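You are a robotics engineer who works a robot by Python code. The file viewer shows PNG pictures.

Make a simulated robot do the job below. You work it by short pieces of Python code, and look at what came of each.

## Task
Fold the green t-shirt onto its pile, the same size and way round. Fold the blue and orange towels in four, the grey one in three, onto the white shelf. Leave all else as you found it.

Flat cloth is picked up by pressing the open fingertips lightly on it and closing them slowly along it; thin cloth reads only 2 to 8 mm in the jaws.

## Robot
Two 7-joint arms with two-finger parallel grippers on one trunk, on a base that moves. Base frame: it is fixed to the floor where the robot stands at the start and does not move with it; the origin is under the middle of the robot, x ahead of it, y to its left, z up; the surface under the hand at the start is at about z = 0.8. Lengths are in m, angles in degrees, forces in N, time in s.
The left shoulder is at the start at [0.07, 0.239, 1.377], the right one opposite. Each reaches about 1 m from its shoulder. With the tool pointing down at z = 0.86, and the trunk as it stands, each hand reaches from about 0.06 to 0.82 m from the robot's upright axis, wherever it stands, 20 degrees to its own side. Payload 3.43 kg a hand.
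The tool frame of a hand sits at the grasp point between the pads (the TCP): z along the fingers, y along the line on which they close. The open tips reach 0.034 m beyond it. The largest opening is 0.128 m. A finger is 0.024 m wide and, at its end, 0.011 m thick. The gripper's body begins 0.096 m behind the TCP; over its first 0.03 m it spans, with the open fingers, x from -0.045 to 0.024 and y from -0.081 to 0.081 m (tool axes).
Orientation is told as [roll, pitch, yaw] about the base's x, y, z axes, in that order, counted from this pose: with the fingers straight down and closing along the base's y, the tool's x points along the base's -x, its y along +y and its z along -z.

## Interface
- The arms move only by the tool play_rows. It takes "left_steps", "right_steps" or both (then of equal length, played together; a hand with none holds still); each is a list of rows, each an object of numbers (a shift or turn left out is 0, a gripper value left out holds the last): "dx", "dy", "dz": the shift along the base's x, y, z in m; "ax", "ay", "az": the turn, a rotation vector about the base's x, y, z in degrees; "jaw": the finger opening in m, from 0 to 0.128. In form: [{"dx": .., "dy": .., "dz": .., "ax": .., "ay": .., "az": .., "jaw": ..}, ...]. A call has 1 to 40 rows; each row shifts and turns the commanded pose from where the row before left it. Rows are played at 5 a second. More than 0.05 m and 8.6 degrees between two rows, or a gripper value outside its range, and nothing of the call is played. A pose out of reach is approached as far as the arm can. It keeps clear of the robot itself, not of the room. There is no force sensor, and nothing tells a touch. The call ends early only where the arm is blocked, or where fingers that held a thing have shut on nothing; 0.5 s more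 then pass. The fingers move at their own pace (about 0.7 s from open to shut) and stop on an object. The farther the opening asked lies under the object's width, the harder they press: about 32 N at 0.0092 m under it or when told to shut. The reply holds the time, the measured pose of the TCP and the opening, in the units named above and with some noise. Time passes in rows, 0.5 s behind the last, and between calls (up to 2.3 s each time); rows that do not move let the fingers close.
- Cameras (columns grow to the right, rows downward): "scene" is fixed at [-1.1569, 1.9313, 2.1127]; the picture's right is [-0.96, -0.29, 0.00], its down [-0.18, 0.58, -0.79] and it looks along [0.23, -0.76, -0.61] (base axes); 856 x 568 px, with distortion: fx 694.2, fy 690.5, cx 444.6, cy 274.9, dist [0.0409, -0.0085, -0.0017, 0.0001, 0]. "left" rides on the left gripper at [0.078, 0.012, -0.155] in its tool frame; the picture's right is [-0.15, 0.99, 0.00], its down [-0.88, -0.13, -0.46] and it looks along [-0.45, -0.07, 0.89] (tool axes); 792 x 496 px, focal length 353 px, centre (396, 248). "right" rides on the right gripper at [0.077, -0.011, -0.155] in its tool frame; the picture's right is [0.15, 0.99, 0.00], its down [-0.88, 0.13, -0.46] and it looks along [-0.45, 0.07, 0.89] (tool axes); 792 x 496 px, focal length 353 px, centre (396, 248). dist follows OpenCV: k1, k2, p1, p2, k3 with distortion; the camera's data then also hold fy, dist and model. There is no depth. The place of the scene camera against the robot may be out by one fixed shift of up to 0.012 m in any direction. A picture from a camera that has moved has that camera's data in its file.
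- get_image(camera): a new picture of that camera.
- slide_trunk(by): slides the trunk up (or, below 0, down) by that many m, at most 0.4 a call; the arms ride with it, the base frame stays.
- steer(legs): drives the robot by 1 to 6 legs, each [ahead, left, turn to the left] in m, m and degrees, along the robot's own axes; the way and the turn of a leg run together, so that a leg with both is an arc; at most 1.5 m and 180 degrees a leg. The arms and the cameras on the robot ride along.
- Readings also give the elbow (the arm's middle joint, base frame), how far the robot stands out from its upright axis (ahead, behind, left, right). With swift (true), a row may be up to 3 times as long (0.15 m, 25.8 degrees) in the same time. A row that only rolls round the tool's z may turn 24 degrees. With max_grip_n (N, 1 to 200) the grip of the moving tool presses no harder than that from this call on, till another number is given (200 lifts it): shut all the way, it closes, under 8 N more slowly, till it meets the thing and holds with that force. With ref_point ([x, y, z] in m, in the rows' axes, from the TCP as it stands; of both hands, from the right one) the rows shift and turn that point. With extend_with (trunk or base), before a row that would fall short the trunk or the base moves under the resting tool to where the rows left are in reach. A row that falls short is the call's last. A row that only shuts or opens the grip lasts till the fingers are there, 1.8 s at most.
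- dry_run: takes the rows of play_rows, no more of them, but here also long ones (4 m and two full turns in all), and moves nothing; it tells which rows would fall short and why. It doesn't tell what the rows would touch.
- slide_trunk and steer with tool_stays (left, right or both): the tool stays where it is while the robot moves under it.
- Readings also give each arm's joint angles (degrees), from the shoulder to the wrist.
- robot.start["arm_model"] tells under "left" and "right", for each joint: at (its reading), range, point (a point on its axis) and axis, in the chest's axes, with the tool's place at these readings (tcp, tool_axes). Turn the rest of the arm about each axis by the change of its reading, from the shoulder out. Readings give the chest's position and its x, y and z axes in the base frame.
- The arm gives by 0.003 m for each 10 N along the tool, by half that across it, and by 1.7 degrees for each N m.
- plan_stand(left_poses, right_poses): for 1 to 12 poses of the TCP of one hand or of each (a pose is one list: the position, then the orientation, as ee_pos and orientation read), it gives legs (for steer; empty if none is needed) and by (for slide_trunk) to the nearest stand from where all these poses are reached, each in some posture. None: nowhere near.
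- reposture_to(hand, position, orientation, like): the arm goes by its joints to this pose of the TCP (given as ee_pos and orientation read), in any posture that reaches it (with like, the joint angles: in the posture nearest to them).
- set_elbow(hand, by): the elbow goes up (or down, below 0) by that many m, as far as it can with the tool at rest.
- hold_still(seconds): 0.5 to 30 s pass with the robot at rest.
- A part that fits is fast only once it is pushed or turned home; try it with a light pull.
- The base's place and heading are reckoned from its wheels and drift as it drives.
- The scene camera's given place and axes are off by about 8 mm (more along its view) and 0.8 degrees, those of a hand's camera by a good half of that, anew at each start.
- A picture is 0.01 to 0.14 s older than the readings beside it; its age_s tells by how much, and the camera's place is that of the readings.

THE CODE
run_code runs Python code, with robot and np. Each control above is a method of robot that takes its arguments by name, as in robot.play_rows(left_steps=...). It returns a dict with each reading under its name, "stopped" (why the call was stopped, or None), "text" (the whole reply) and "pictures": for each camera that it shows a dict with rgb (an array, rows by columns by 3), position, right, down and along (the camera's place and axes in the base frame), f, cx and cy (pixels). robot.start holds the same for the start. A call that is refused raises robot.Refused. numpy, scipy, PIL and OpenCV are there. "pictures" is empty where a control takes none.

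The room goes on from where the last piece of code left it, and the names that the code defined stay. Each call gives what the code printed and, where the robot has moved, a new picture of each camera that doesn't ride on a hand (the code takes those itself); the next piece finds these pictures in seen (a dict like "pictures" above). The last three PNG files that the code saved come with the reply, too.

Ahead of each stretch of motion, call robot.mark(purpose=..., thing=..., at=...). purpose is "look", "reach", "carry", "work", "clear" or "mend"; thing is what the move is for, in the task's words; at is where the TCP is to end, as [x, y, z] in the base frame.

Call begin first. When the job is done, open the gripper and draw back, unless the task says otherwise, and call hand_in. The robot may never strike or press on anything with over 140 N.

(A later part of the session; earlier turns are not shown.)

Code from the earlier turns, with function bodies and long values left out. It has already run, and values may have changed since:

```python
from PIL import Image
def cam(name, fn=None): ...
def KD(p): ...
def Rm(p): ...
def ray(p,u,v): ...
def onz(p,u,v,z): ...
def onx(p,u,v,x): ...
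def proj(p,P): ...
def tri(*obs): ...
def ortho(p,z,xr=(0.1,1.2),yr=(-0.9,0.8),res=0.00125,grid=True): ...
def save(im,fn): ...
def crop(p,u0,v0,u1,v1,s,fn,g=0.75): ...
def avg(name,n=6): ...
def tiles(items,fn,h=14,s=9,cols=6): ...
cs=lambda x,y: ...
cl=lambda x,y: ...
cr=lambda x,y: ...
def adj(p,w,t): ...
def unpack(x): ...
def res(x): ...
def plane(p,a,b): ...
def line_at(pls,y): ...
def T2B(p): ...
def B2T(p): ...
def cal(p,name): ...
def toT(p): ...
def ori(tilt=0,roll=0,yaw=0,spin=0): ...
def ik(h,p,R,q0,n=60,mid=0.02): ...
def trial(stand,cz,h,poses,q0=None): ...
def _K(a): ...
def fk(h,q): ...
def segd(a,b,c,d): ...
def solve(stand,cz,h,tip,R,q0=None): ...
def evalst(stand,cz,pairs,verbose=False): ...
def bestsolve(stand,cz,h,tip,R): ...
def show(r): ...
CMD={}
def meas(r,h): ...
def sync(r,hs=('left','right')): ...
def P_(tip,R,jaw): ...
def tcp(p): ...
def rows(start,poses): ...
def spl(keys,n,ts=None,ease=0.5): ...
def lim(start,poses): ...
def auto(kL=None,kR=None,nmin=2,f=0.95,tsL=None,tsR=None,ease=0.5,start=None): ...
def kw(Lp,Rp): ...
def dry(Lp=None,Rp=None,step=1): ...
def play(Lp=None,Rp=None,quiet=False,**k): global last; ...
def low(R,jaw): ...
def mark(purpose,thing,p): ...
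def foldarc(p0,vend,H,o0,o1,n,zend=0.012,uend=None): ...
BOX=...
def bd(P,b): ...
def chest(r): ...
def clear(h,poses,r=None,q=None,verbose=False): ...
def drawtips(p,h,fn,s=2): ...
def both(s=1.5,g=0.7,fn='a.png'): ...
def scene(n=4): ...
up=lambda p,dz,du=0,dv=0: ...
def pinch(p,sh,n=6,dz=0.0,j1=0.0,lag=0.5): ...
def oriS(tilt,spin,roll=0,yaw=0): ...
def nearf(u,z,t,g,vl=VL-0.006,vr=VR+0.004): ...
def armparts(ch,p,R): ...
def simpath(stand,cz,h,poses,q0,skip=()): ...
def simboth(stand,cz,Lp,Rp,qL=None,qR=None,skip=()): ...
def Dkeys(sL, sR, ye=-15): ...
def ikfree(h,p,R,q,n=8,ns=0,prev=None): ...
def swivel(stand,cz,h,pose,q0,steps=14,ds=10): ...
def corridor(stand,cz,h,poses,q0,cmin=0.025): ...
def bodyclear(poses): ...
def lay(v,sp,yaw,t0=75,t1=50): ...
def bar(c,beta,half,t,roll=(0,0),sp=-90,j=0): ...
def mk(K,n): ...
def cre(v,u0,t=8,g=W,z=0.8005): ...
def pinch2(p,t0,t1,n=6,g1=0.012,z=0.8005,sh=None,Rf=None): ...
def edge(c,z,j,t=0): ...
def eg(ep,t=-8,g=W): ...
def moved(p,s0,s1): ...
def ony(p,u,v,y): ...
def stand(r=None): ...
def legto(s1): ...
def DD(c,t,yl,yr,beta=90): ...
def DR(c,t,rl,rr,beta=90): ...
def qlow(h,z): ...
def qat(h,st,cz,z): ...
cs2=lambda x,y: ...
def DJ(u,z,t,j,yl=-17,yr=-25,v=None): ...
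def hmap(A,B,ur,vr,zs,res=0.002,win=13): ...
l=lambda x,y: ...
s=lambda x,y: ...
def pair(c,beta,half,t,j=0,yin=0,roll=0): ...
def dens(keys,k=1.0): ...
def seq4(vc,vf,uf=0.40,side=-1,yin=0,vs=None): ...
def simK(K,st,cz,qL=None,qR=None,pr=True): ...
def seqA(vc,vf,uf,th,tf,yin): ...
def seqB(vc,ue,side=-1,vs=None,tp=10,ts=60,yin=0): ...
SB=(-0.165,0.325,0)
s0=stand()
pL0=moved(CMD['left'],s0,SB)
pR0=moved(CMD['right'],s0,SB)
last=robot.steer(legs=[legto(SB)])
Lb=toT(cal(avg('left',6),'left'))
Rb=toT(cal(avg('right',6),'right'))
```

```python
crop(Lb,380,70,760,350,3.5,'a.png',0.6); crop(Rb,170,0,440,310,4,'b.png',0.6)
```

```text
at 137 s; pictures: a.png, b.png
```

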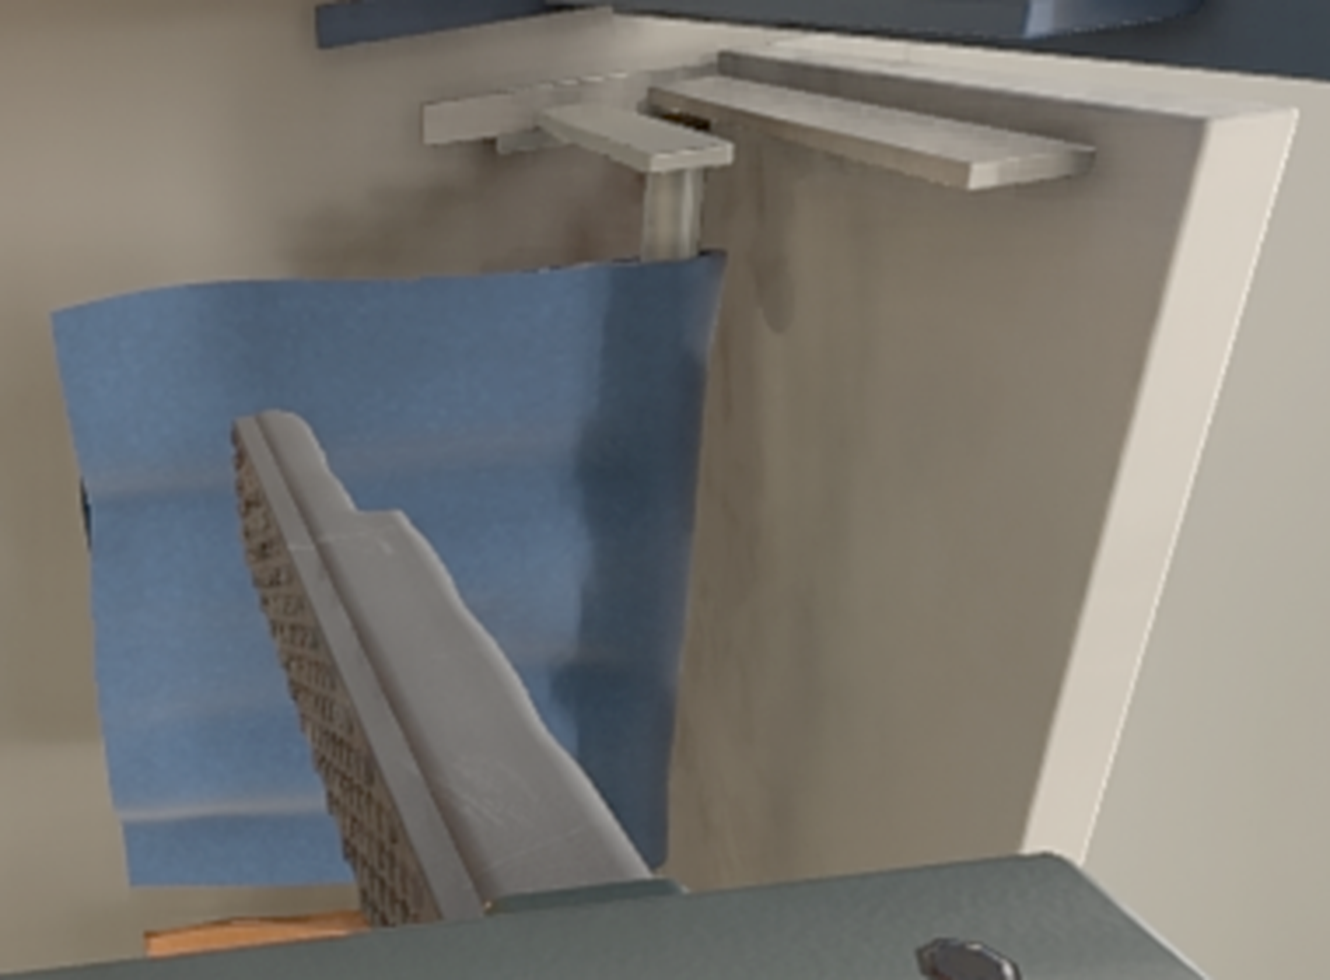

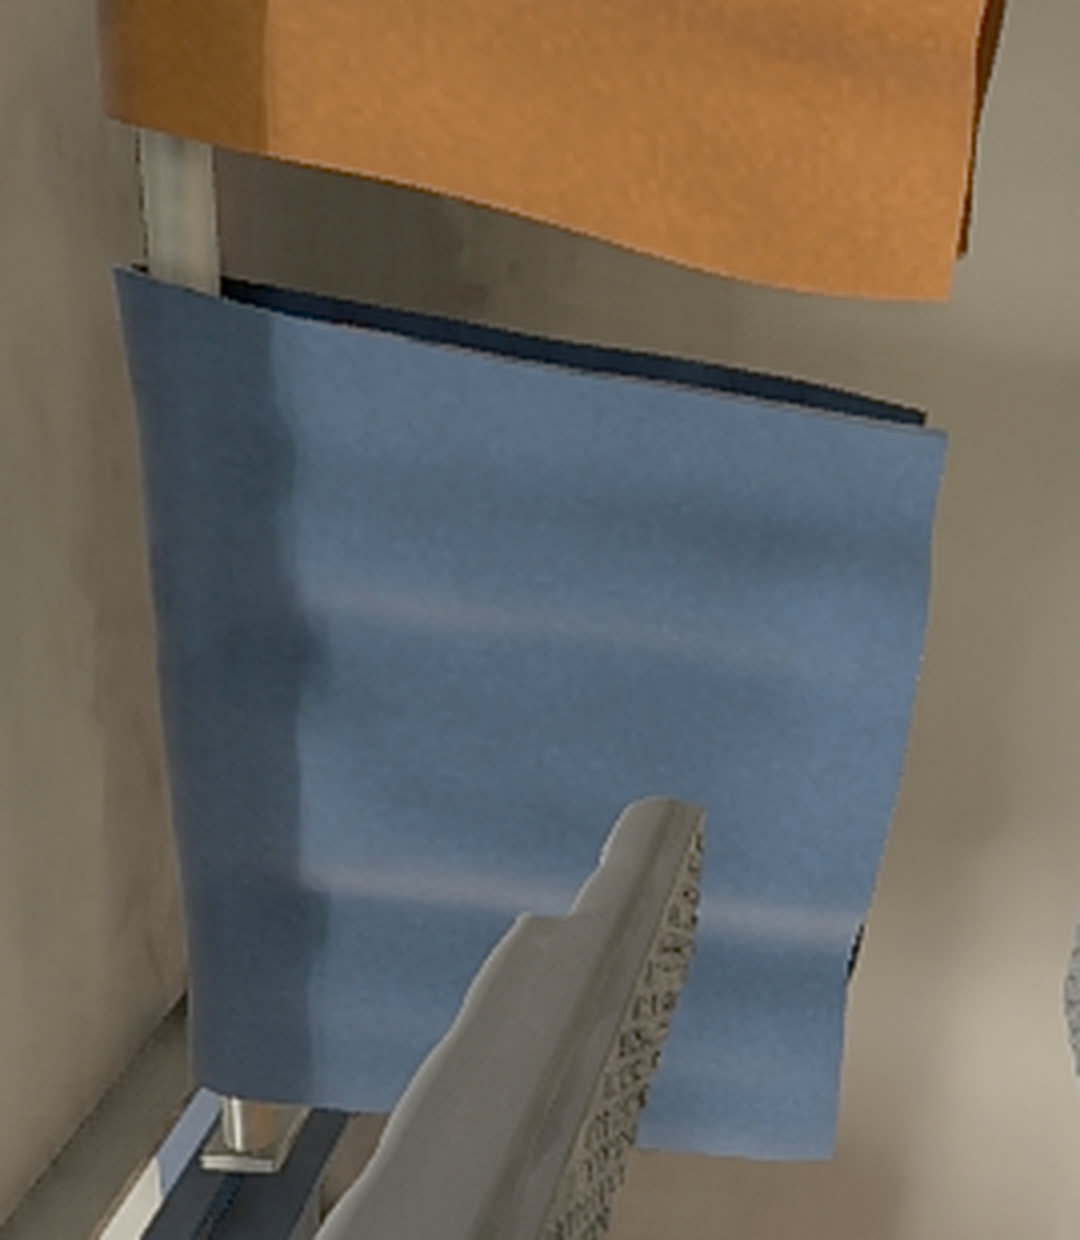

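```python
l=lambda x,y:(Lb,380+(x+.5)/3.5-.5,70+(y+.5)/3.5-.5); r=lambda x,y:(Rb,170+(x+.5)/4-.5,(y+.5)/4-.5)
print(Lb['position'],Rb['position'])
print('front +v corner',tri(l(51,313),r(834,1158)))
print('front -v corner',tri(l(130,885),r(946,431)))
print('rear -v corner',[onx(*r(925,414),u).round(4) for u in (0.765,0.775,0.785,0.795)])
print('top +v',tri(l(726,253),r(192,1083)),'top -v',tri(l(664,866),r(115,269)))
print('rail end',tri(l(675,168),r(246,1150)))
print('shelf left corner',onz(*l(1298,110),1.217),onz(*l(1207,120),1.2),onz(*l(718,55),1.2))
print('orange +v corner',tri(l(145,932),r(947,301)),'rear',[onx(*r(966,255),u).round(4) for u in (0.765,0.775,0.785,0.795)])
print('rear peek',tri(l(84,480),r(848,985)),tri(l(90,548),r(863,925)))
SS=scene(8); crop(SS,0,60,130,230,7,'c.png',0.6)
```

```text
[0.35772237 0.54561319 0.99736609] [0.35908012 0.17833928 0.99856879]
front +v corner (array([0.7624, 0.4523, 0.9476]), [0.0003, 0.0003])
front -v corner (array([0.7594, 0.2156, 0.9467]), [0.0011, 0.0011])
rear -v corner [array([0.765 , 0.2127, 0.9534]), array([0.775 , 0.2135, 0.9523]), array([0.785 , 0.2144, 0.9512]), array([0.795 , 0.2152, 0.9501])]
top +v (array([0.765 , 0.4441, 1.1574]), [0.0002, 0.0002]) top -v (array([0.7612, 0.2078, 1.1557]), [0.0001, 0.0001])
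rail end (array([0.7682, 0.4708, 1.1425]), [0.0007, 0.0007])
shelf left corner [0.64488241 0.48849918 1.217     ] [0.64407693 0.48902663 1.2       ] [0.89837218 0.4868621  1.2       ]
orange +v corner (array([0.7653, 0.1849, 0.9501]), [0.0018, 0.0018]) rear [array([0.765 , 0.1737, 0.9489]), array([0.775 , 0.1736, 0.9477]), array([0.785 , 0.1735, 0.9464]), array([0.795 , 0.1734, 0.9452])]
rear peek (array([0.7715, 0.3898, 0.95  ]), [0.0008, 0.0008]) (array([0.7665, 0.3653, 0.9489]), [0.0005, 0.0005])
at 137 s; pictures: c.png
```

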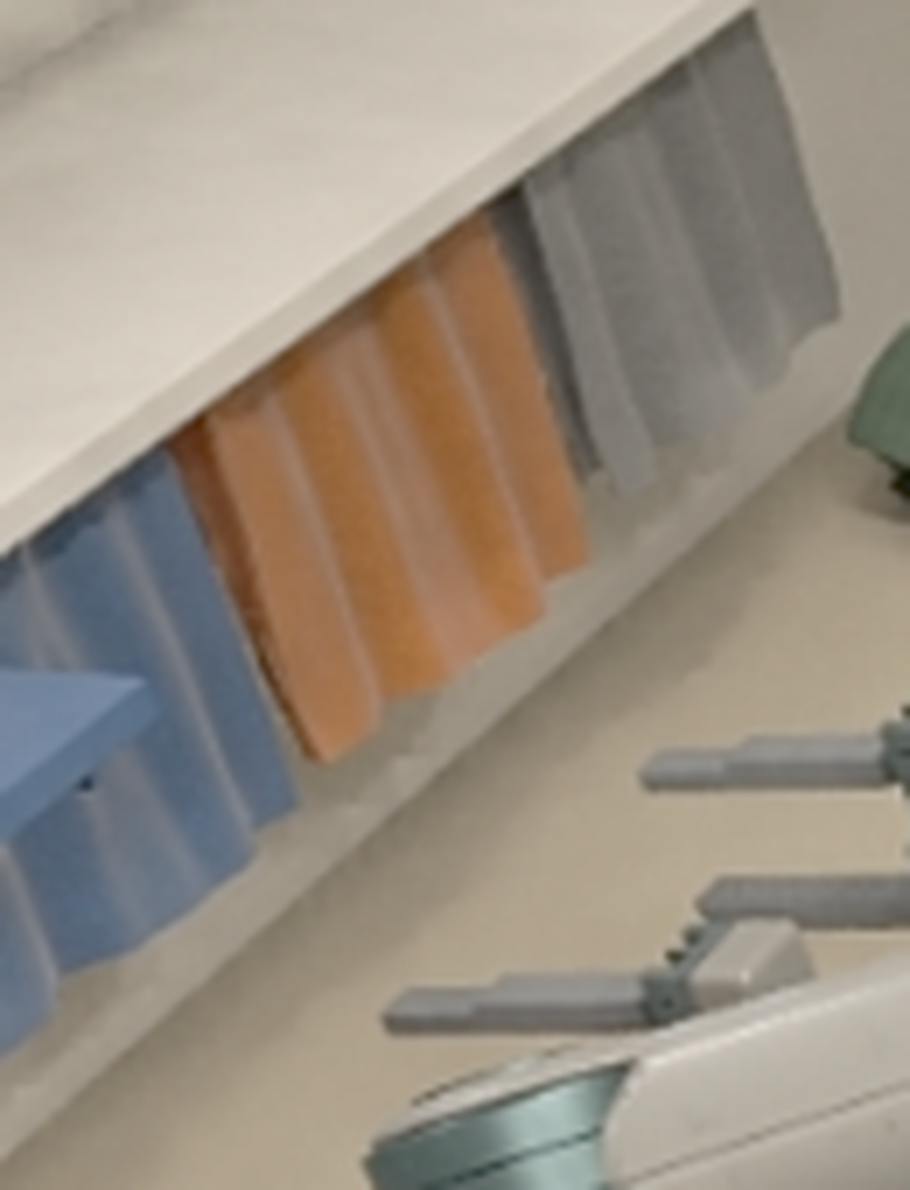

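```python
BOX['white']=([0.642,-0.378,1.195],[0.91,0.49,1.22])
pre=[P_((0.715,0.440,0.955),ori(103,0,0,-90),0.045),P_((0.715,0.228,0.955),ori(103,0,0,90),0.045)]
Lp,Rp=auto([pre[0]],[pre[1]],nmin=5)
a,b,d=simboth(stand(),1.095,Lp,Rp); print(a[:2],b[:2],d, bodyclear(Lp),bodyclear(Rp))
mark('reach','blue towel',pre[0])
last=robot.slide_trunk(by=-0.11,tool_stays='both'); show(last); print(last['text'][:300]); sync(last)
Lp,Rp=auto([pre[0]],[pre[1]],nmin=5); r=dry(Lp,Rp)
if 'every row' in r['text']:
    play(Lp,Rp)
    Lb2=toT(cal(avg('left',6),'left')); Rb2=toT(cal(avg('right',6),'right'))
    save((255*(np.hstack([Lb2['rgb'],Rb2['rgb']])/255.)**0.7).astype(np.uint8),'a.png')
```

```text
((22, 4, 0), (0.039, 'fore', 'table', 4)) ((24, 6, 0), (0.039, 'fore', 'table', 4)) 0.212 (0.034, 'upper', 'table') (0.034, 'upper', 'table')
stopped None t 139.0
left tipT [0.5464 0.4705 0.9707] ori [84.9, -0.2, -78.8] gap 0.0606 q [92.1, 35.8, -111.2, 129.1, -5.6, -92.8, 17.0] elb [0.27 0.79 1.1 ]
right tipT [0.5465 0.2589 0.9718] ori [-85.1, -0.1, 101.4] gap 0.0554 q [76.8, 27.4, -92.2, 125.0, -9.6, -97.7, 0.8] elb [ 0.29 -0.08  1.01]
baseT [-0.166  0.323] 0.5 chest z 1.0966
time_s: 139.0
left_ee_pos: [0.4124, 0.5603, 0.9737]
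left_orientation: [84.9, -0.2, -78.8]
left_finger_gap: 0.0606
left_joint angles: [92.1, 35.8, -111.2, 129.1, -5.6, -92.8, 17.0]
left_elbow: [0.108, 0.829, 1.099]
right_ee_pos: [0.4532, 0.3526, 0.9747]
right_orientation: [-85.1, -0.1, 101.4]
right_f
every row is in reach
stopped None t 141.0
left tipT [0.7152 0.4397 0.9535] ori [102.8, 0.2, -78.8] gap 0.0446 q [84.5, 23.2, -113.1, 89.2, -27.0, -76.5, 30.2] elb [0.3  0.71 1.04]
right tipT [0.7149 0.2271 0.9531] ori [-102.8, 0.0, 101.0] gap 0.0454 q [73.8, 24.6, -96.0, 88.9, -33.5, -71.4, 18.5] elb [ 0.29 -0.06  0.98]
baseT [-0.166  0.323] 0.5 chest z 1.0944
 err left [ 0.2 -0.3 -1.5] [0.2 0.2 0.1]
 err right [-0.1 -0.9 -1.9] [ 0.   0.2 -0.1]
at 141 s; pictures: scene, a.png
```

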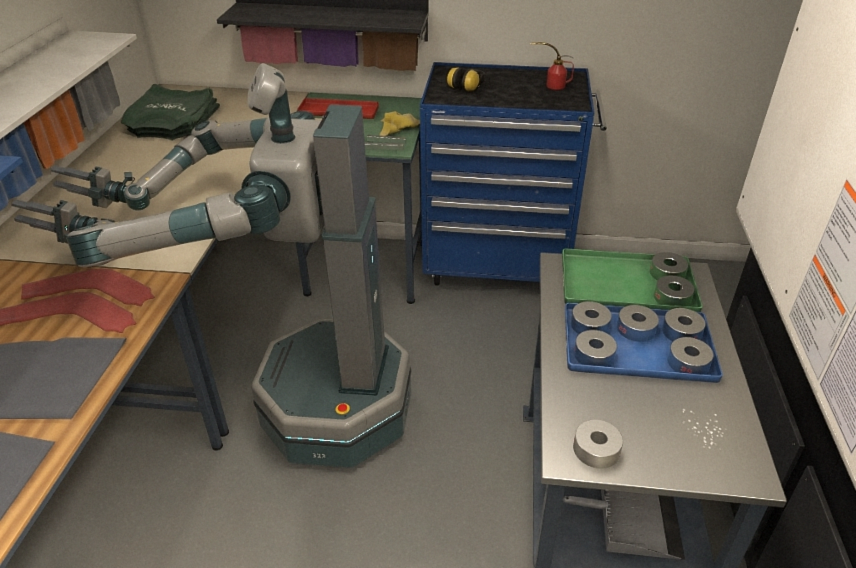

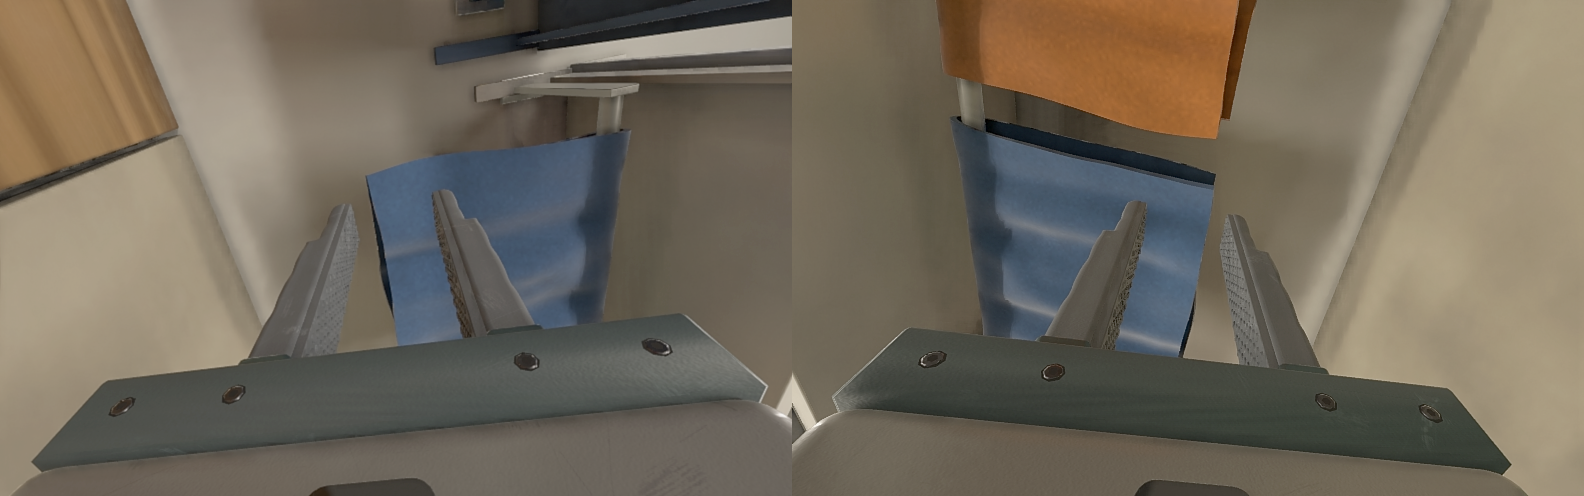

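```python
crop(Lb2,330,150,470,360,6,'a.png',0.5); crop(Rb2,330,90,470,370,4.5,'b.png',0.5); print(Lb2['position'],Rb2['position'])
l=lambda x,y:(Lb,380+(x+.5)/3.5-.5,70+(y+.5)/3.5-.5); r=lambda x,y:(Rb,170+(x+.5)/4-.5,(y+.5)/4-.5)
print(proj(Lb2,[[0.7624,0.4523,0.9476]]),proj(Rb2,[[0.7594,0.2156,0.9467],[0.775,0.2135,0.9523],[0.785,0.2144,0.9512],[0.795,0.2152,0.9501]]))
```

```text
[0.52679732 0.5138297  0.92253188] [0.52748317 0.14708855 0.92258576]
[[367.85219273 174.47242288]] [[421.4539701  188.46145425]
 [417.75009269 178.32969965]
 [421.19278435 176.63065229]
 [424.42814947 174.91886705]]
at 141 s; pictures: a.png, b.png
```

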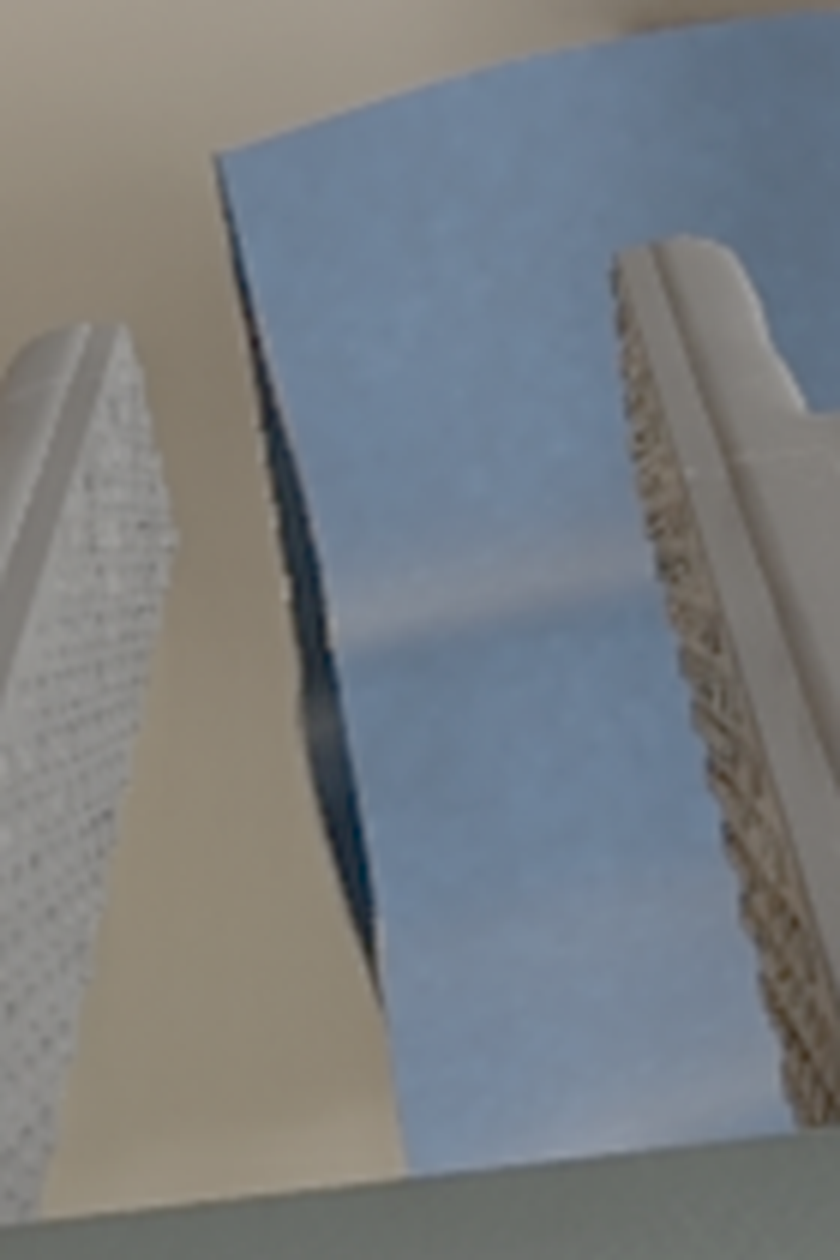

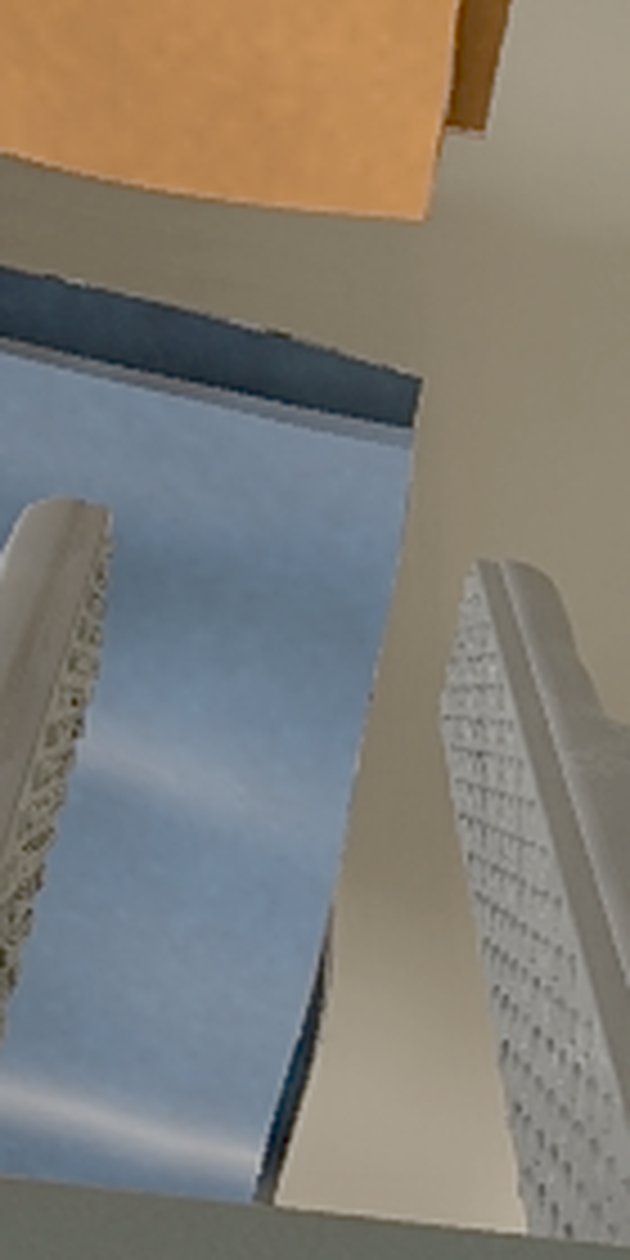

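```python
from scipy.ndimage import map_coordinates
from scipy.optimize import least_squares
def edge_curve(p,rows,c0,c1,sgn,fn,thr=None):
    "per picture row: sub-pixel column where fn(rgb) first crosses thr, coming from the free side"
    im=p['rgb'].astype(float); F=fn(im); out=[]
    for y in rows:
        xs=np.arange(c0,c1) if sgn>0 else np.arange(c1,c0,-1); f=F[y,xs]
        k=np.argmax(f>thr)
        if k>0: out.append((y,xs[k-1]+(xs[k]-xs[k-1])*(thr-f[k-1])/(f[k]-f[k-1])))
    return np.array(out)
for p,y,a,b in ((Lb2,230,370,395),(Lb,180,390,408),(Rb2,220,410,425),(Rb,150,395,412)):
    print([tuple(p['rgb'][y,x]) for x in range(a,b)].__repr__().replace('np.uint8',''))
```

```text
[((71), (61), (47)), ((71), (61), (47)), ((71), (62), (48)), ((72), (63), (51)), ((66), (58), (50)), ((26), (23), (20)), ((8), (10), (12)), ((9), (13), (17)), ((6), (10), (15)), ((13), (17), (24)), ((42), (48), (60)), ((52), (64), (81)), ((48), (63), (84)), ((46), (62), (84)), ((46), (62), (84)), ((46), (62), (85)), ((47), (64), (86)), ((47), (65), (88)), ((49), (66), (90)), ((48), (67), (90)), ((48), (67), (90)), ((48), (67), (90)), ((48), (67), (90)), ((48), (67), (90)), ((48), (67), (91))]
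[((82), (72), (56)), ((83), (72), (57)), ((82), (72), (56)), ((82), (72), (56)), ((82), (72), (56)), ((81), (72), (57)), ((78), (71), (61)), ((72), (71), (72)), ((58), (67), (81)), ((51), (66), (88)), ((48), (66), (89)), ((48), (67), (89)), ((48), (66), (89)), ((48), (66), (89)), ((49), (66), (90)), ((50), (68), (93)), ((51), (70), (95)), ((51), (71), (96))]
[((40), (58), (75)), ((41), (58), (75)), ((42), (58), (76)), ((42), (60), (78)), ((44), (61), (80)), ((47), (63), (80)), ((51), (62), (73)), ((63), (65), (63)), ((65), (59), (48)), ((69), (60), (45)), ((70), (61), (44)), ((71), (62), (45)), ((72), (63), (46)), ((72), (63), (45)), ((72), (62), (45))]
[((46), (62), (82)), ((46), (63), (82)), ((46), (63), (82)), ((45), (62), (81)), ((43), (60), (79)), ((46), (60), (78)), ((49), (58), (68)), ((76), (76), (73)), ((83), (75), (61)), ((85), (74), (56)), ((86), (74), (56)), ((86), (74), (56)), ((85), (74), (56)), ((86), (75), (56)), ((86), (75), (56)), ((86), (76), (57)), ((86), (76), (57))]
at 141 s; pictures: none, as the robot has not moved
```

```python
def trace(p,rows,c0,c1,sgn,kind,col='blue'):
    im=p['rgb'].astype(float); out=[]
    for y in rows:
        xs=np.arange(c0(y),c1(y)) if sgn>0 else np.arange(c1(y),c0(y),-1); px=im[y,xs]; g=px.mean(1)
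        bg=px[:2].mean(0); fr=px[-2:].mean(0); k=g.argmin()
        dark=g[k]<0.6*min(bg.mean(),fr.mean())
        if not dark:
            t=(px-bg)@(fr-bg)/((fr-bg)@(fr-bg)); i=np.argmax(t>0.5); x=xs[i-1]+(xs[i]-xs[i-1])*(0.5-t[i-1])/(t[i]-t[i-1]); out.append((y,x,np.nan))
        else:
            th=(bg.mean()+g[k])/2; i=np.argmax(g<th); xo=xs[i-1]+(xs[i]-xs[i-1])*(th-g[i-1])/(g[i]-g[i-1])
            th=(fr.mean()+g[k])/2; i=k+np.argmax(g[k:]>th); xi=xs[i-1]+(xs[i]-xs[i-1])*(th-g[i-1])/(g[i]-g[i-1]); out.append((y,xi,xo))
    return np.array(out)
def lin(y0,x0,y1,x1,d): return lambda y:int(round(x0+(x1-x0)*(y-y0)/(y1-y0)+d))
cL2=trace(Lb2,range(179,340),lin(176,367,345,398,-10),lin(176,367,345,398,9),1,0)
cL1=trace(Lb,range(162,320),lin(159,394,322,417,-8),lin(159,394,322,417,9),1,0)
cR2=trace(Rb2,range(192,352),lin(188,421,355,388,-9),lin(188,421,355,388,9),-1,0)
cR1=trace(Rb,range(111,287),lin(108,406,289,378,-9),lin(108,406,289,378,8),-1,0)
def prof(views,vs,col=1,x0=(0.76,0.947)):
    res=[]
    for v in vs:
        def f(x):
            o=[]
            for p,c in views:
                uv=proj(p,[[x[0],v,x[1]]])[0]; ok=~np.isnan(c[:,col])
                if ok.sum()>2 and c[ok,0].min()-3<=uv[1]<=c[ok,0].max()+3: o.append(uv[0]-np.interp(uv[1],c[ok,0],c[ok,col]))
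                else: o.append(0)
            return o
        s=least_squares(f,x0); res.append((v,*s.x,np.abs(s.fun).max()))
    return np.array(res)
print(prof([(Lb,cL1),(Lb2,cL2),(Rb,cR1),(Rb2,cR2)],np.arange(0.22,0.451,0.01)).round(4))
print('rear rows L2',cL2[~np.isnan(cL2[:,2])][::8].round(1))
r=lambda x,y:(Rb,170+(x+.5)/4-.5,(y+.5)/4-.5); r2=lambda x,y:(Rb2,330+(x+.5)/4.5-.5,90+(y+.5)/4.5-.5)
print('blue rear -v',tri(r(925,414),r2(422,380)),'front',tri(r(946,431),r2(413,440)))
print('orange rear +v',tri(r(966,255),r2(485,133)),'front',tri(r(947,301),r2(425,218)))
```

```text
[[0.22   0.761  0.9464 0.9262]
 [0.23   0.7645 0.9464 0.771 ]
 [0.24   0.766  0.9463 0.8165]
 [0.25   0.7582 0.946  0.6622]
 [0.26   0.7504 0.9455 0.9932]
 [0.27   0.7506 0.9454 0.704 ]
 [0.28   0.7545 0.9452 0.7107]
 [0.29   0.7537 0.9453 0.8919]
 [0.3    0.7525 0.9455 0.7132]
 [0.31   0.7588 0.9453 0.976 ]
 [0.32   0.7599 0.9456 1.0207]
 [0.33   0.7629 0.9465 0.786 ]
 [0.34   0.7595 0.9471 1.3314]
 [0.35   0.762  0.948  1.2329]
 [0.36   0.7642 0.9488 1.2626]
 [0.37   0.7709 0.9498 1.1977]
 [0.38   0.7729 0.9496 0.8072]
 [0.39   0.7695 0.9496 1.317 ]
 [0.4    0.7682 0.9492 1.1885]
 [0.41   0.7658 0.9487 0.998 ]
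 [0.42   0.7672 0.9479 1.3563]
 [0.43   0.7664 0.9473 1.1764]
 [0.44   0.7675 0.9472 0.8404]
 [0.45   0.7657 0.9473 0.5779]]
rear rows L2 [[179.  367.3 365.6]
 [187.  368.8 367.3]
 [195.  370.4 368.4]
 [203.  372.2 370.3]
 [211.  374.2 371.7]
 [219.  376.3 372.9]
 [227.  378.8 373.8]
 [235.  380.7 375.8]
 [243.  382.7 376.7]
 [251.  383.8 377.8]
 [259.  385.1 379.4]
 [267.  386.4 379.4]
 [275.  387.7 380.5]
 [283.  389.2 382.3]
 [291.  390.6 384.4]
 [299.  391.8 386.7]
 [307.  392.1 389.5]
 [316.  393.6 392. ]]
blue rear -v (array([0.7935, 0.2147, 0.9506]), [0.0005, 0.0005]) front (array([0.7633, 0.216 , 0.9473]), [0.0, 0.0])
orange rear +v (array([0.7821, 0.1731, 0.947 ]), [0.0005, 0.0005]) front (array([0.7676, 0.1846, 0.9519]), [0.0004, 0.0004])
at 141 s; pictures: none, as the robot has not moved
```

```python
def lowtip(u,v,z,j,sp,t=103,yaw=0,dz=0.0015):
    "pose from the place of the lower pad's tip edge"
    R=ori(t,0,yaw,sp); n=R[:,1]*np.sign(R[2,1])
    return P_(np.array([u,v,z+dz])+n*j/2,R,j)
aL=lowtip(0.779,0.443,0.9415,0.055,-90); aR=lowtip(0.780,0.2255,0.9405,0.06,90)
Lp,Rp=auto([aL],[aR],nmin=3); mark('reach','blue towel',aL); play(Lp,Rp)
Lb3=toT(cal(avg('left',4),'left')); Rb3=toT(cal(avg('right',4),'right'))
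def zoom2(A,B,s=4,g=0.55,box=(300,130,500,330),fn='a.png'):
    x0,y0,x1,y1=box
    a=A['rgb'][y0:y1,x0:x1]; b=B['rgb'][y0:y1,792-x1:792-x0]
    im=Image.fromarray((255*(np.hstack([a,b])/255.)**g).astype(np.uint8)); im.resize((int(im.width*s),int(im.height*s)),Image.LANCZOS).save(fn)
zoom2(Lb3,Rb3)
```

```text
stopped None t 142.3
left tipT [0.773  0.4426 0.9686] ori [102.9, 0.2, -78.7] gap 0.0556 q [85.5, 19.8, -112.2, 76.9, -25.9, -67.4, 33.3] elb [0.31 0.68 1.05]
right tipT [0.773  0.2249 0.9695] ori [-102.8, 0.0, 101.0] gap 0.0604 q [76.2, 20.9, -95.1, 76.7, -32.5, -63.0, 21.7] elb [ 0.3  -0.03  0.99]
baseT [-0.166  0.323] 0.5 chest z 1.0932
 err left [ 0.2 -0.4 -1.2] [0.2 0.1 0.2]
 err right [-0.2 -0.6 -1.7] [ 0.   0.2 -0.1]
at 143 s; pictures: scene, a.png
```

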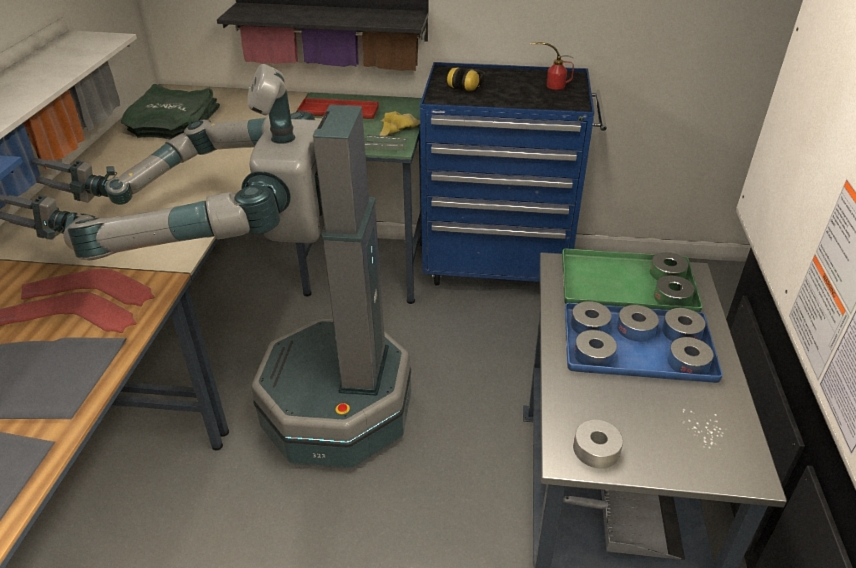

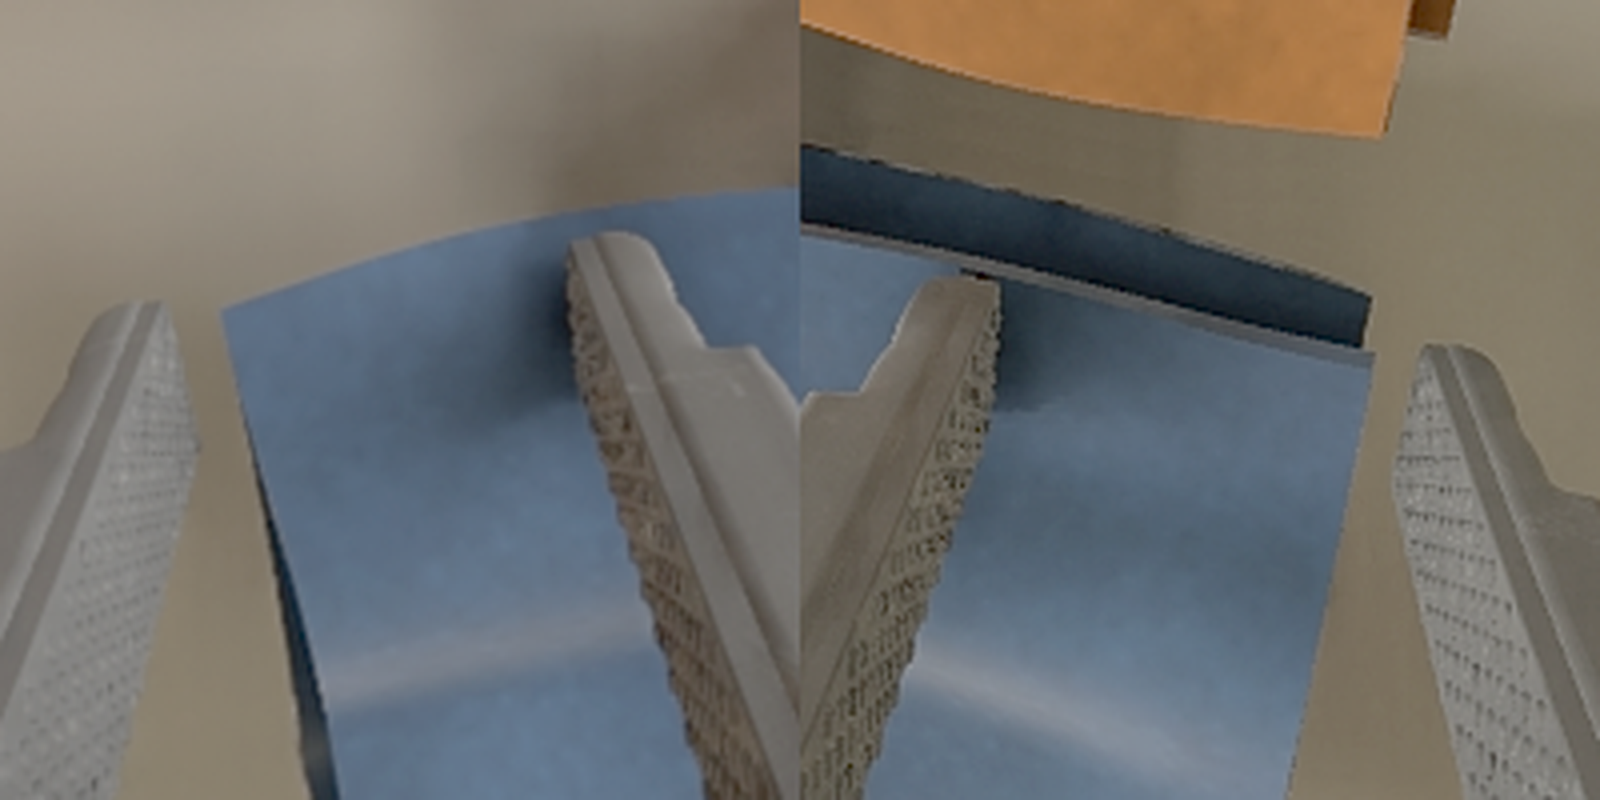

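```python
l=lambda x,y:(Lb,380+(x+.5)/3.5-.5,70+(y+.5)/3.5-.5); r=lambda x,y:(Rb,170+(x+.5)/4-.5,(y+.5)/4-.5)
l2=lambda x,y:(Lb2,330+(x+.5)/6-.5,150+(y+.5)/6-.5); r2=lambda x,y:(Rb2,330+(x+.5)/4.5-.5,90+(y+.5)/4.5-.5)
def zl(p,x,y,s=4,box=(300,130,500,330)): return (p,box[0]+(x+.5)/s-.5,box[1]+(y+.5)/s-.5)
def zr(p,x,y,s=4,box=(300,130,500,330)): return (p,792-box[2]+(x-(box[2]-box[0])*s+.5)/s-.5,box[1]+(y+.5)/s-.5)
print(tri(l(51,313),l2(217,155)),tri(l(51,313),l2(217,155),zl(Lb3,221,311)),ony(*zl(Lb3,221,311),0.4523))
print(tri(r(946,431),r2(413,440),zr(Rb3,1372,366)),ony(*zr(Rb3,1372,366),0.216),ony(*zr(Rb3,1375,353),0.216))
print('rear',tri(r(925,414),r2(422,380),zr(Rb3,1372,298)))
for h,p,f in(('left',Lb3,lambda uv:((uv-[300,130]+.5)*4).round()),('right',Rb3,lambda uv:((uv-[292,130]+.5)*4+[800,0]).round())):
    tip,R,j=meas(last,h); n=R[:,1]*np.sign(R[2,1])
    P=[tip-n*j/2+R[:,0]*x for x in(0.012,-0.012)]; print(h,np.round(P,4),f(proj(p,P)))
print(f(proj(Rb3,[[0.7633,0.216,0.9473]])),((proj(Lb3,[[0.7645,0.4523,0.9475]])-[300,130]+.5)*4).round())
```

```text
(array([0.7675, 0.4509, 0.9466]), [0.0002, 0.0002]) (array([0.7708, 0.4506, 0.9467]), [0.0006, 0.0008, 0.0011]) [0.76913095 0.4523     0.94698603]
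(array([0.7679, 0.2163, 0.9473]), [0.0005, 0.0011, 0.0011]) [0.77024839 0.216      0.94740919] [0.77550974 0.216      0.94762723]
rear (array([0.7945, 0.2147, 0.9506]), [0.0006, 0.0004, 0.0003])
left [[0.7791 0.4547 0.9415]
 [0.7792 0.4307 0.9415]] [[172. 282.]
 [207. 433.]]
right [[0.7797 0.2129 0.9401]
 [0.7797 0.2369 0.9401]] [[1435.  335.]
 [1400.  483.]]
[[1367.  384.]] [[230. 321.]]
at 143 s; pictures: none, as the robot has not moved
```

```python
HK=[(0,0.943,0.055),(0,0.952,0.048),(-0.002,0.960,0.038),(-0.008,0.967,0.028),(-0.016,0.973,0.018),(-0.024,0.977,0.009)]
def hook(u,v,dz,sp,t=109):
    o=[lowtip(u+du,v,z+dz,j,sp,t) for du,z,j in HK]; return o+[P_(o[-1][0],o[-1][1],0)]
Lp=hook(0.784,0.443,0,-90); Rp=hook(0.788,0.2255,-0.001,90)
print(lim(CMD['left'],Lp),lim(CMD['right'],Rp),simboth(stand(),1.094,Lp,Rp)[0][:2],bodyclear(Lp)); r=dry(Lp,Rp)
if 'every row' in r['text']:
    mark('reach','blue towel',Lp[-1]); play(Lp,Rp)
    Lc,Rc=both(fn='b.png'); zoom2(Lc,Rc,box=(300,130,500,330))
```

```text
(np.float64(0.13079820206334697), np.float64(0.6976744186046505)) (np.float64(0.17022908093761968), np.float64(0.6976744186046505)) ((41, 3, 0), (0.028, 'fore', 'table', 0)) (0.023, 'upper', 'table')
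every row is in reach
stopped None t 149.6
left tipT [0.7587 0.4423 0.9816] ori [108.9, 0.1, -78.8] gap 0.005 q [84.3, 19.9, -112.6, 77.3, -32.3, -72.0, 35.8] elb [0.31 0.68 1.04]
right tipT [0.7622 0.2248 0.9798] ori [-108.9, 0.0, 100.9] gap 0.0028 q [74.3, 20.6, -94.7, 75.9, -40.7, -65.5, 25.3] elb [ 0.3  -0.03  0.98]
baseT [-0.166  0.323] 0.5 chest z 1.094
 err left [ 0.2 -0.7 -1.1] [0.1 0.1 0.1]
 err right [-0.3 -0.7 -1.9] [ 0.   0.1 -0.2]
at 150 s; pictures: scene, b.png, a.png
```

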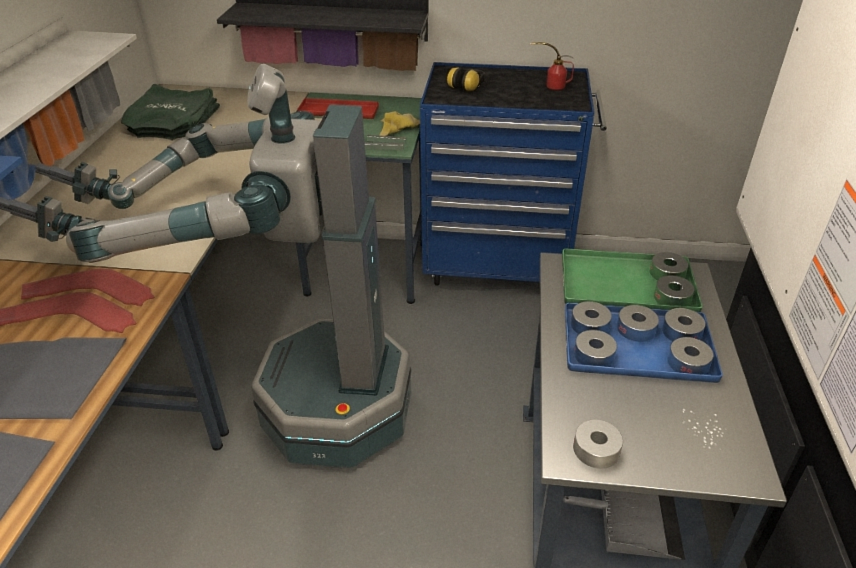

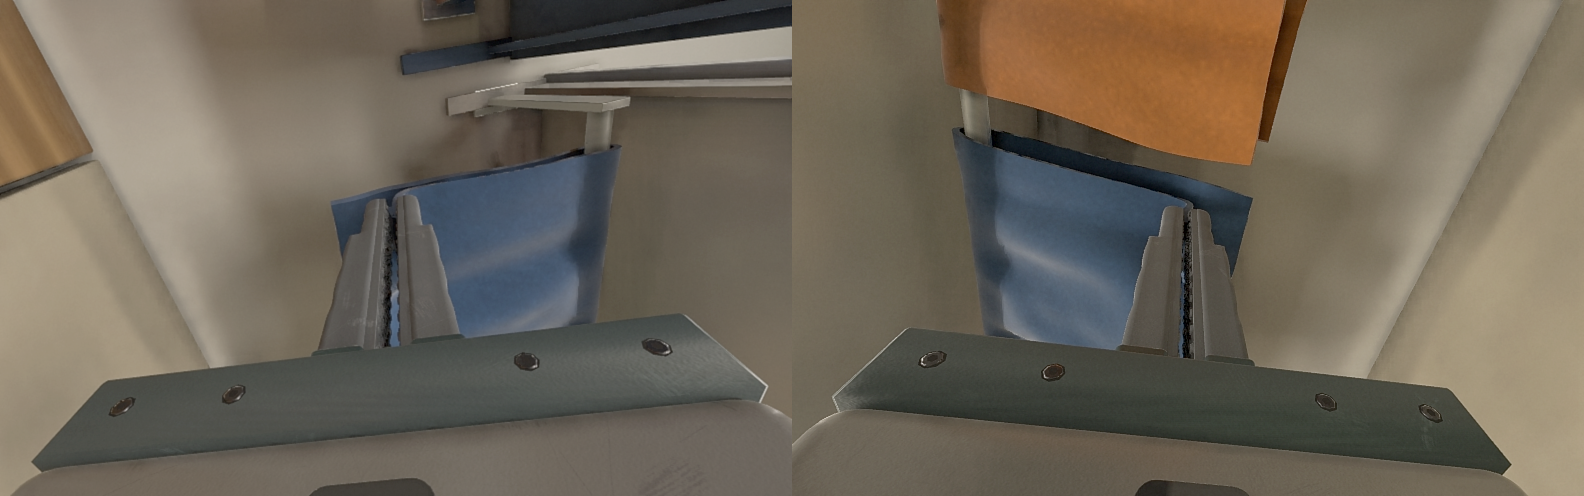

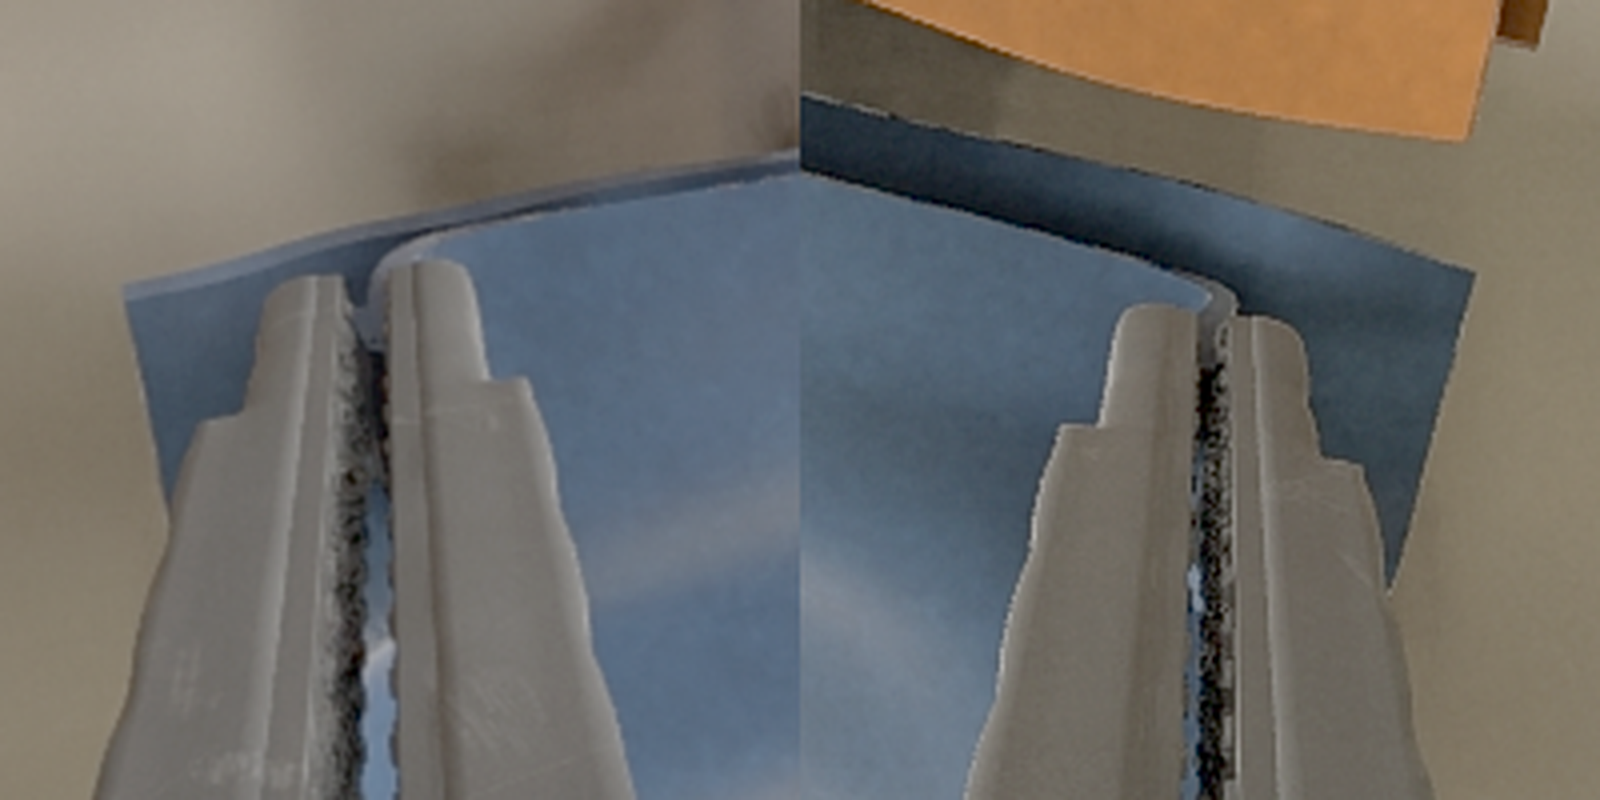

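```python
def depth(p,h,u,v):
    tip,R,j=meas(last,h); o,d=ray(p,u,v); x=0.010; t=(tip+R[:,0]*x-o)@R[:,0]/(d@R[:,0]); return ((o+t*d-tip)@R).round(4)
print(depth(Lc,'left',*zl(Lc,372,348)[1:]),depth(Rc,'right',*zr(Rc,1210,365)[1:]))
vc=0.334
ks=[pair((0.62,vc,1.01),90,0.111,90),pair((0.48,vc,1.065),90,0.113,63),pair((0.38,vc,1.075),90,0.113,36)]
Lp,Rp=auto([k[0] for k in ks],[k[1] for k in ks],nmin=14)
a,b,d=simboth(stand(),1.094,Lp,Rp); print(len(Lp),a[:2],b[:2],d,a[2][-1][1],b[2][-1][1]); r=dry(Lp,Rp)
if 'every row' in r['text']:
    mark('carry','blue towel',Lp[-1]); play(Lp,Rp)
    Lc,Rc=both()
```

```text
[ 0.01    0.0006 -0.0304] [ 0.01   -0.002  -0.0184]
14 ((11, 6, 11), (0.053, 'fore', 'table', 0)) ((2, 6, 9), (0.052, 'fore', 'table', 0)) 0.218 [0.2465168  0.77650468 1.22151553] [ 0.27759135 -0.09683543  1.19241967]
every row is in reach
stopped None t 152.9
left tipT [0.3808 0.4468 1.0743] ori [36.0, -0.1, -79.1] gap 0.0048 q [116.9, 34.8, -83.4, 130.0, 84.8, -95.5, 4.2] elb [0.23 0.78 1.27]
right tipT [0.3799 0.2205 1.0739] ori [-36.1, -0.1, 101.1] gap 0.0028 q [113.6, 32.3, -79.5, 129.6, 84.0, -99.7, 6.1] elb [ 0.25 -0.11  1.25]
baseT [-0.166  0.323] 0.5 chest z 1.0943
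 err left [ 0.8 -0.2 -0.7] [-0.1  0.  -0.2]
 err right [-0.1 -0.5 -1.1] [ 0.1 -0.1 -0. ]
at 153 s; pictures: scene, a.png
```

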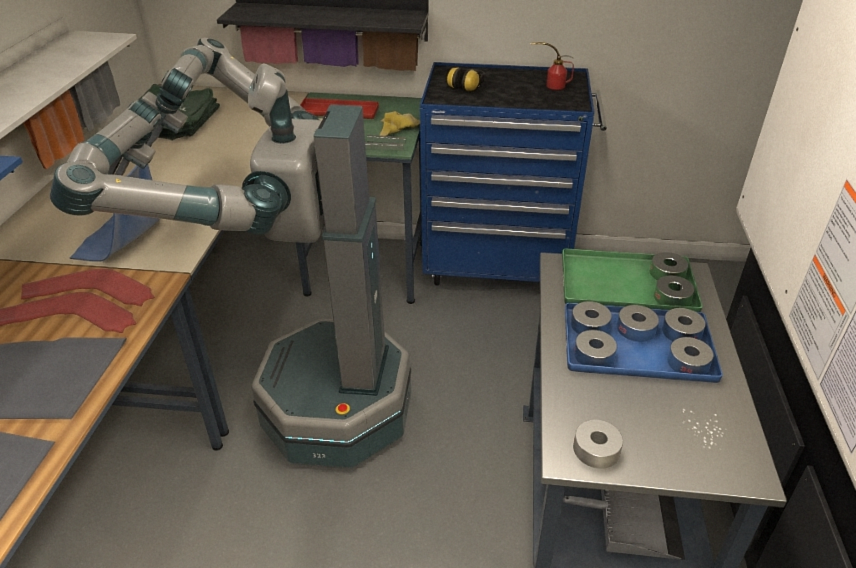

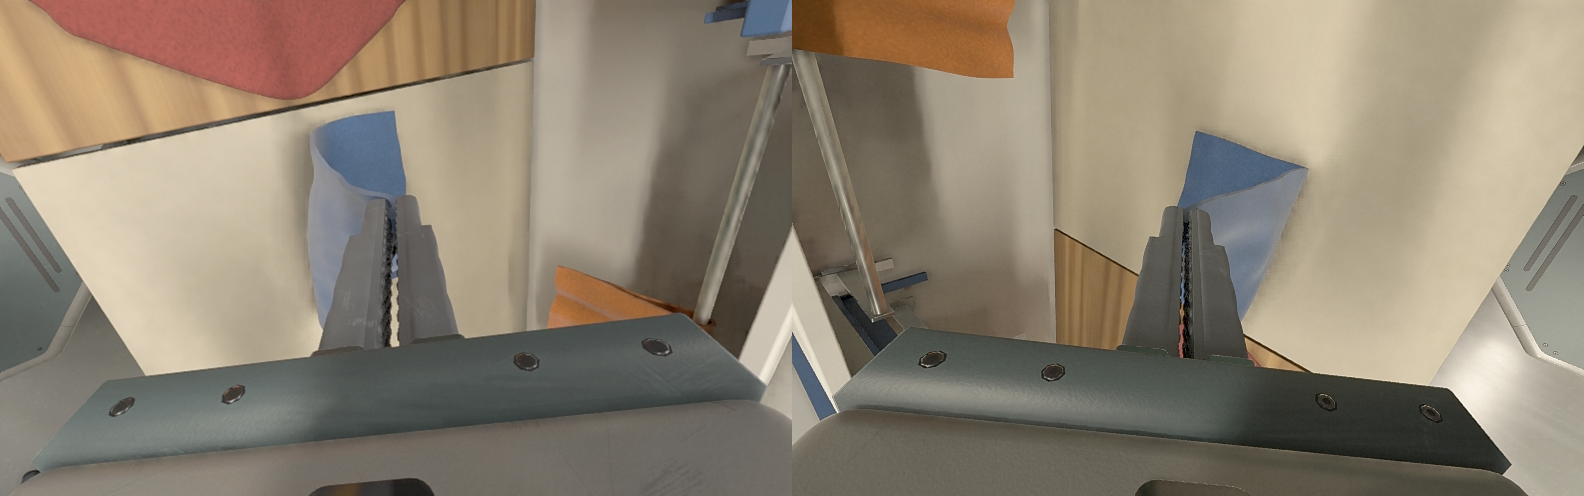

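```python
Lc=toT(cal(avg('left',4),'left')); Rc=toT(cal(avg('right',4),'right')); bx=(280,90,480,340); zoom2(Lc,Rc,box=bx)
S=scene(6); crop(S,50,120,200,280,6,'b.png',0.7)
print(onz(Lc,394.5,111,0.803),onz(Rc,405,131,0.803),onz(Lc,325,123,0.803),onz(Rc,515,168,0.803),onz(S,70,257,0.803))
```

```text
[0.58215793 0.46603451 0.803     ] [0.56208966 0.2164904  0.803     ] [0.47456257 0.47186019 0.803     ] [0.39854635 0.22437138 0.803     ] [0.57632256 0.47208585 0.803     ]
at 155 s; pictures: a.png, b.png
```

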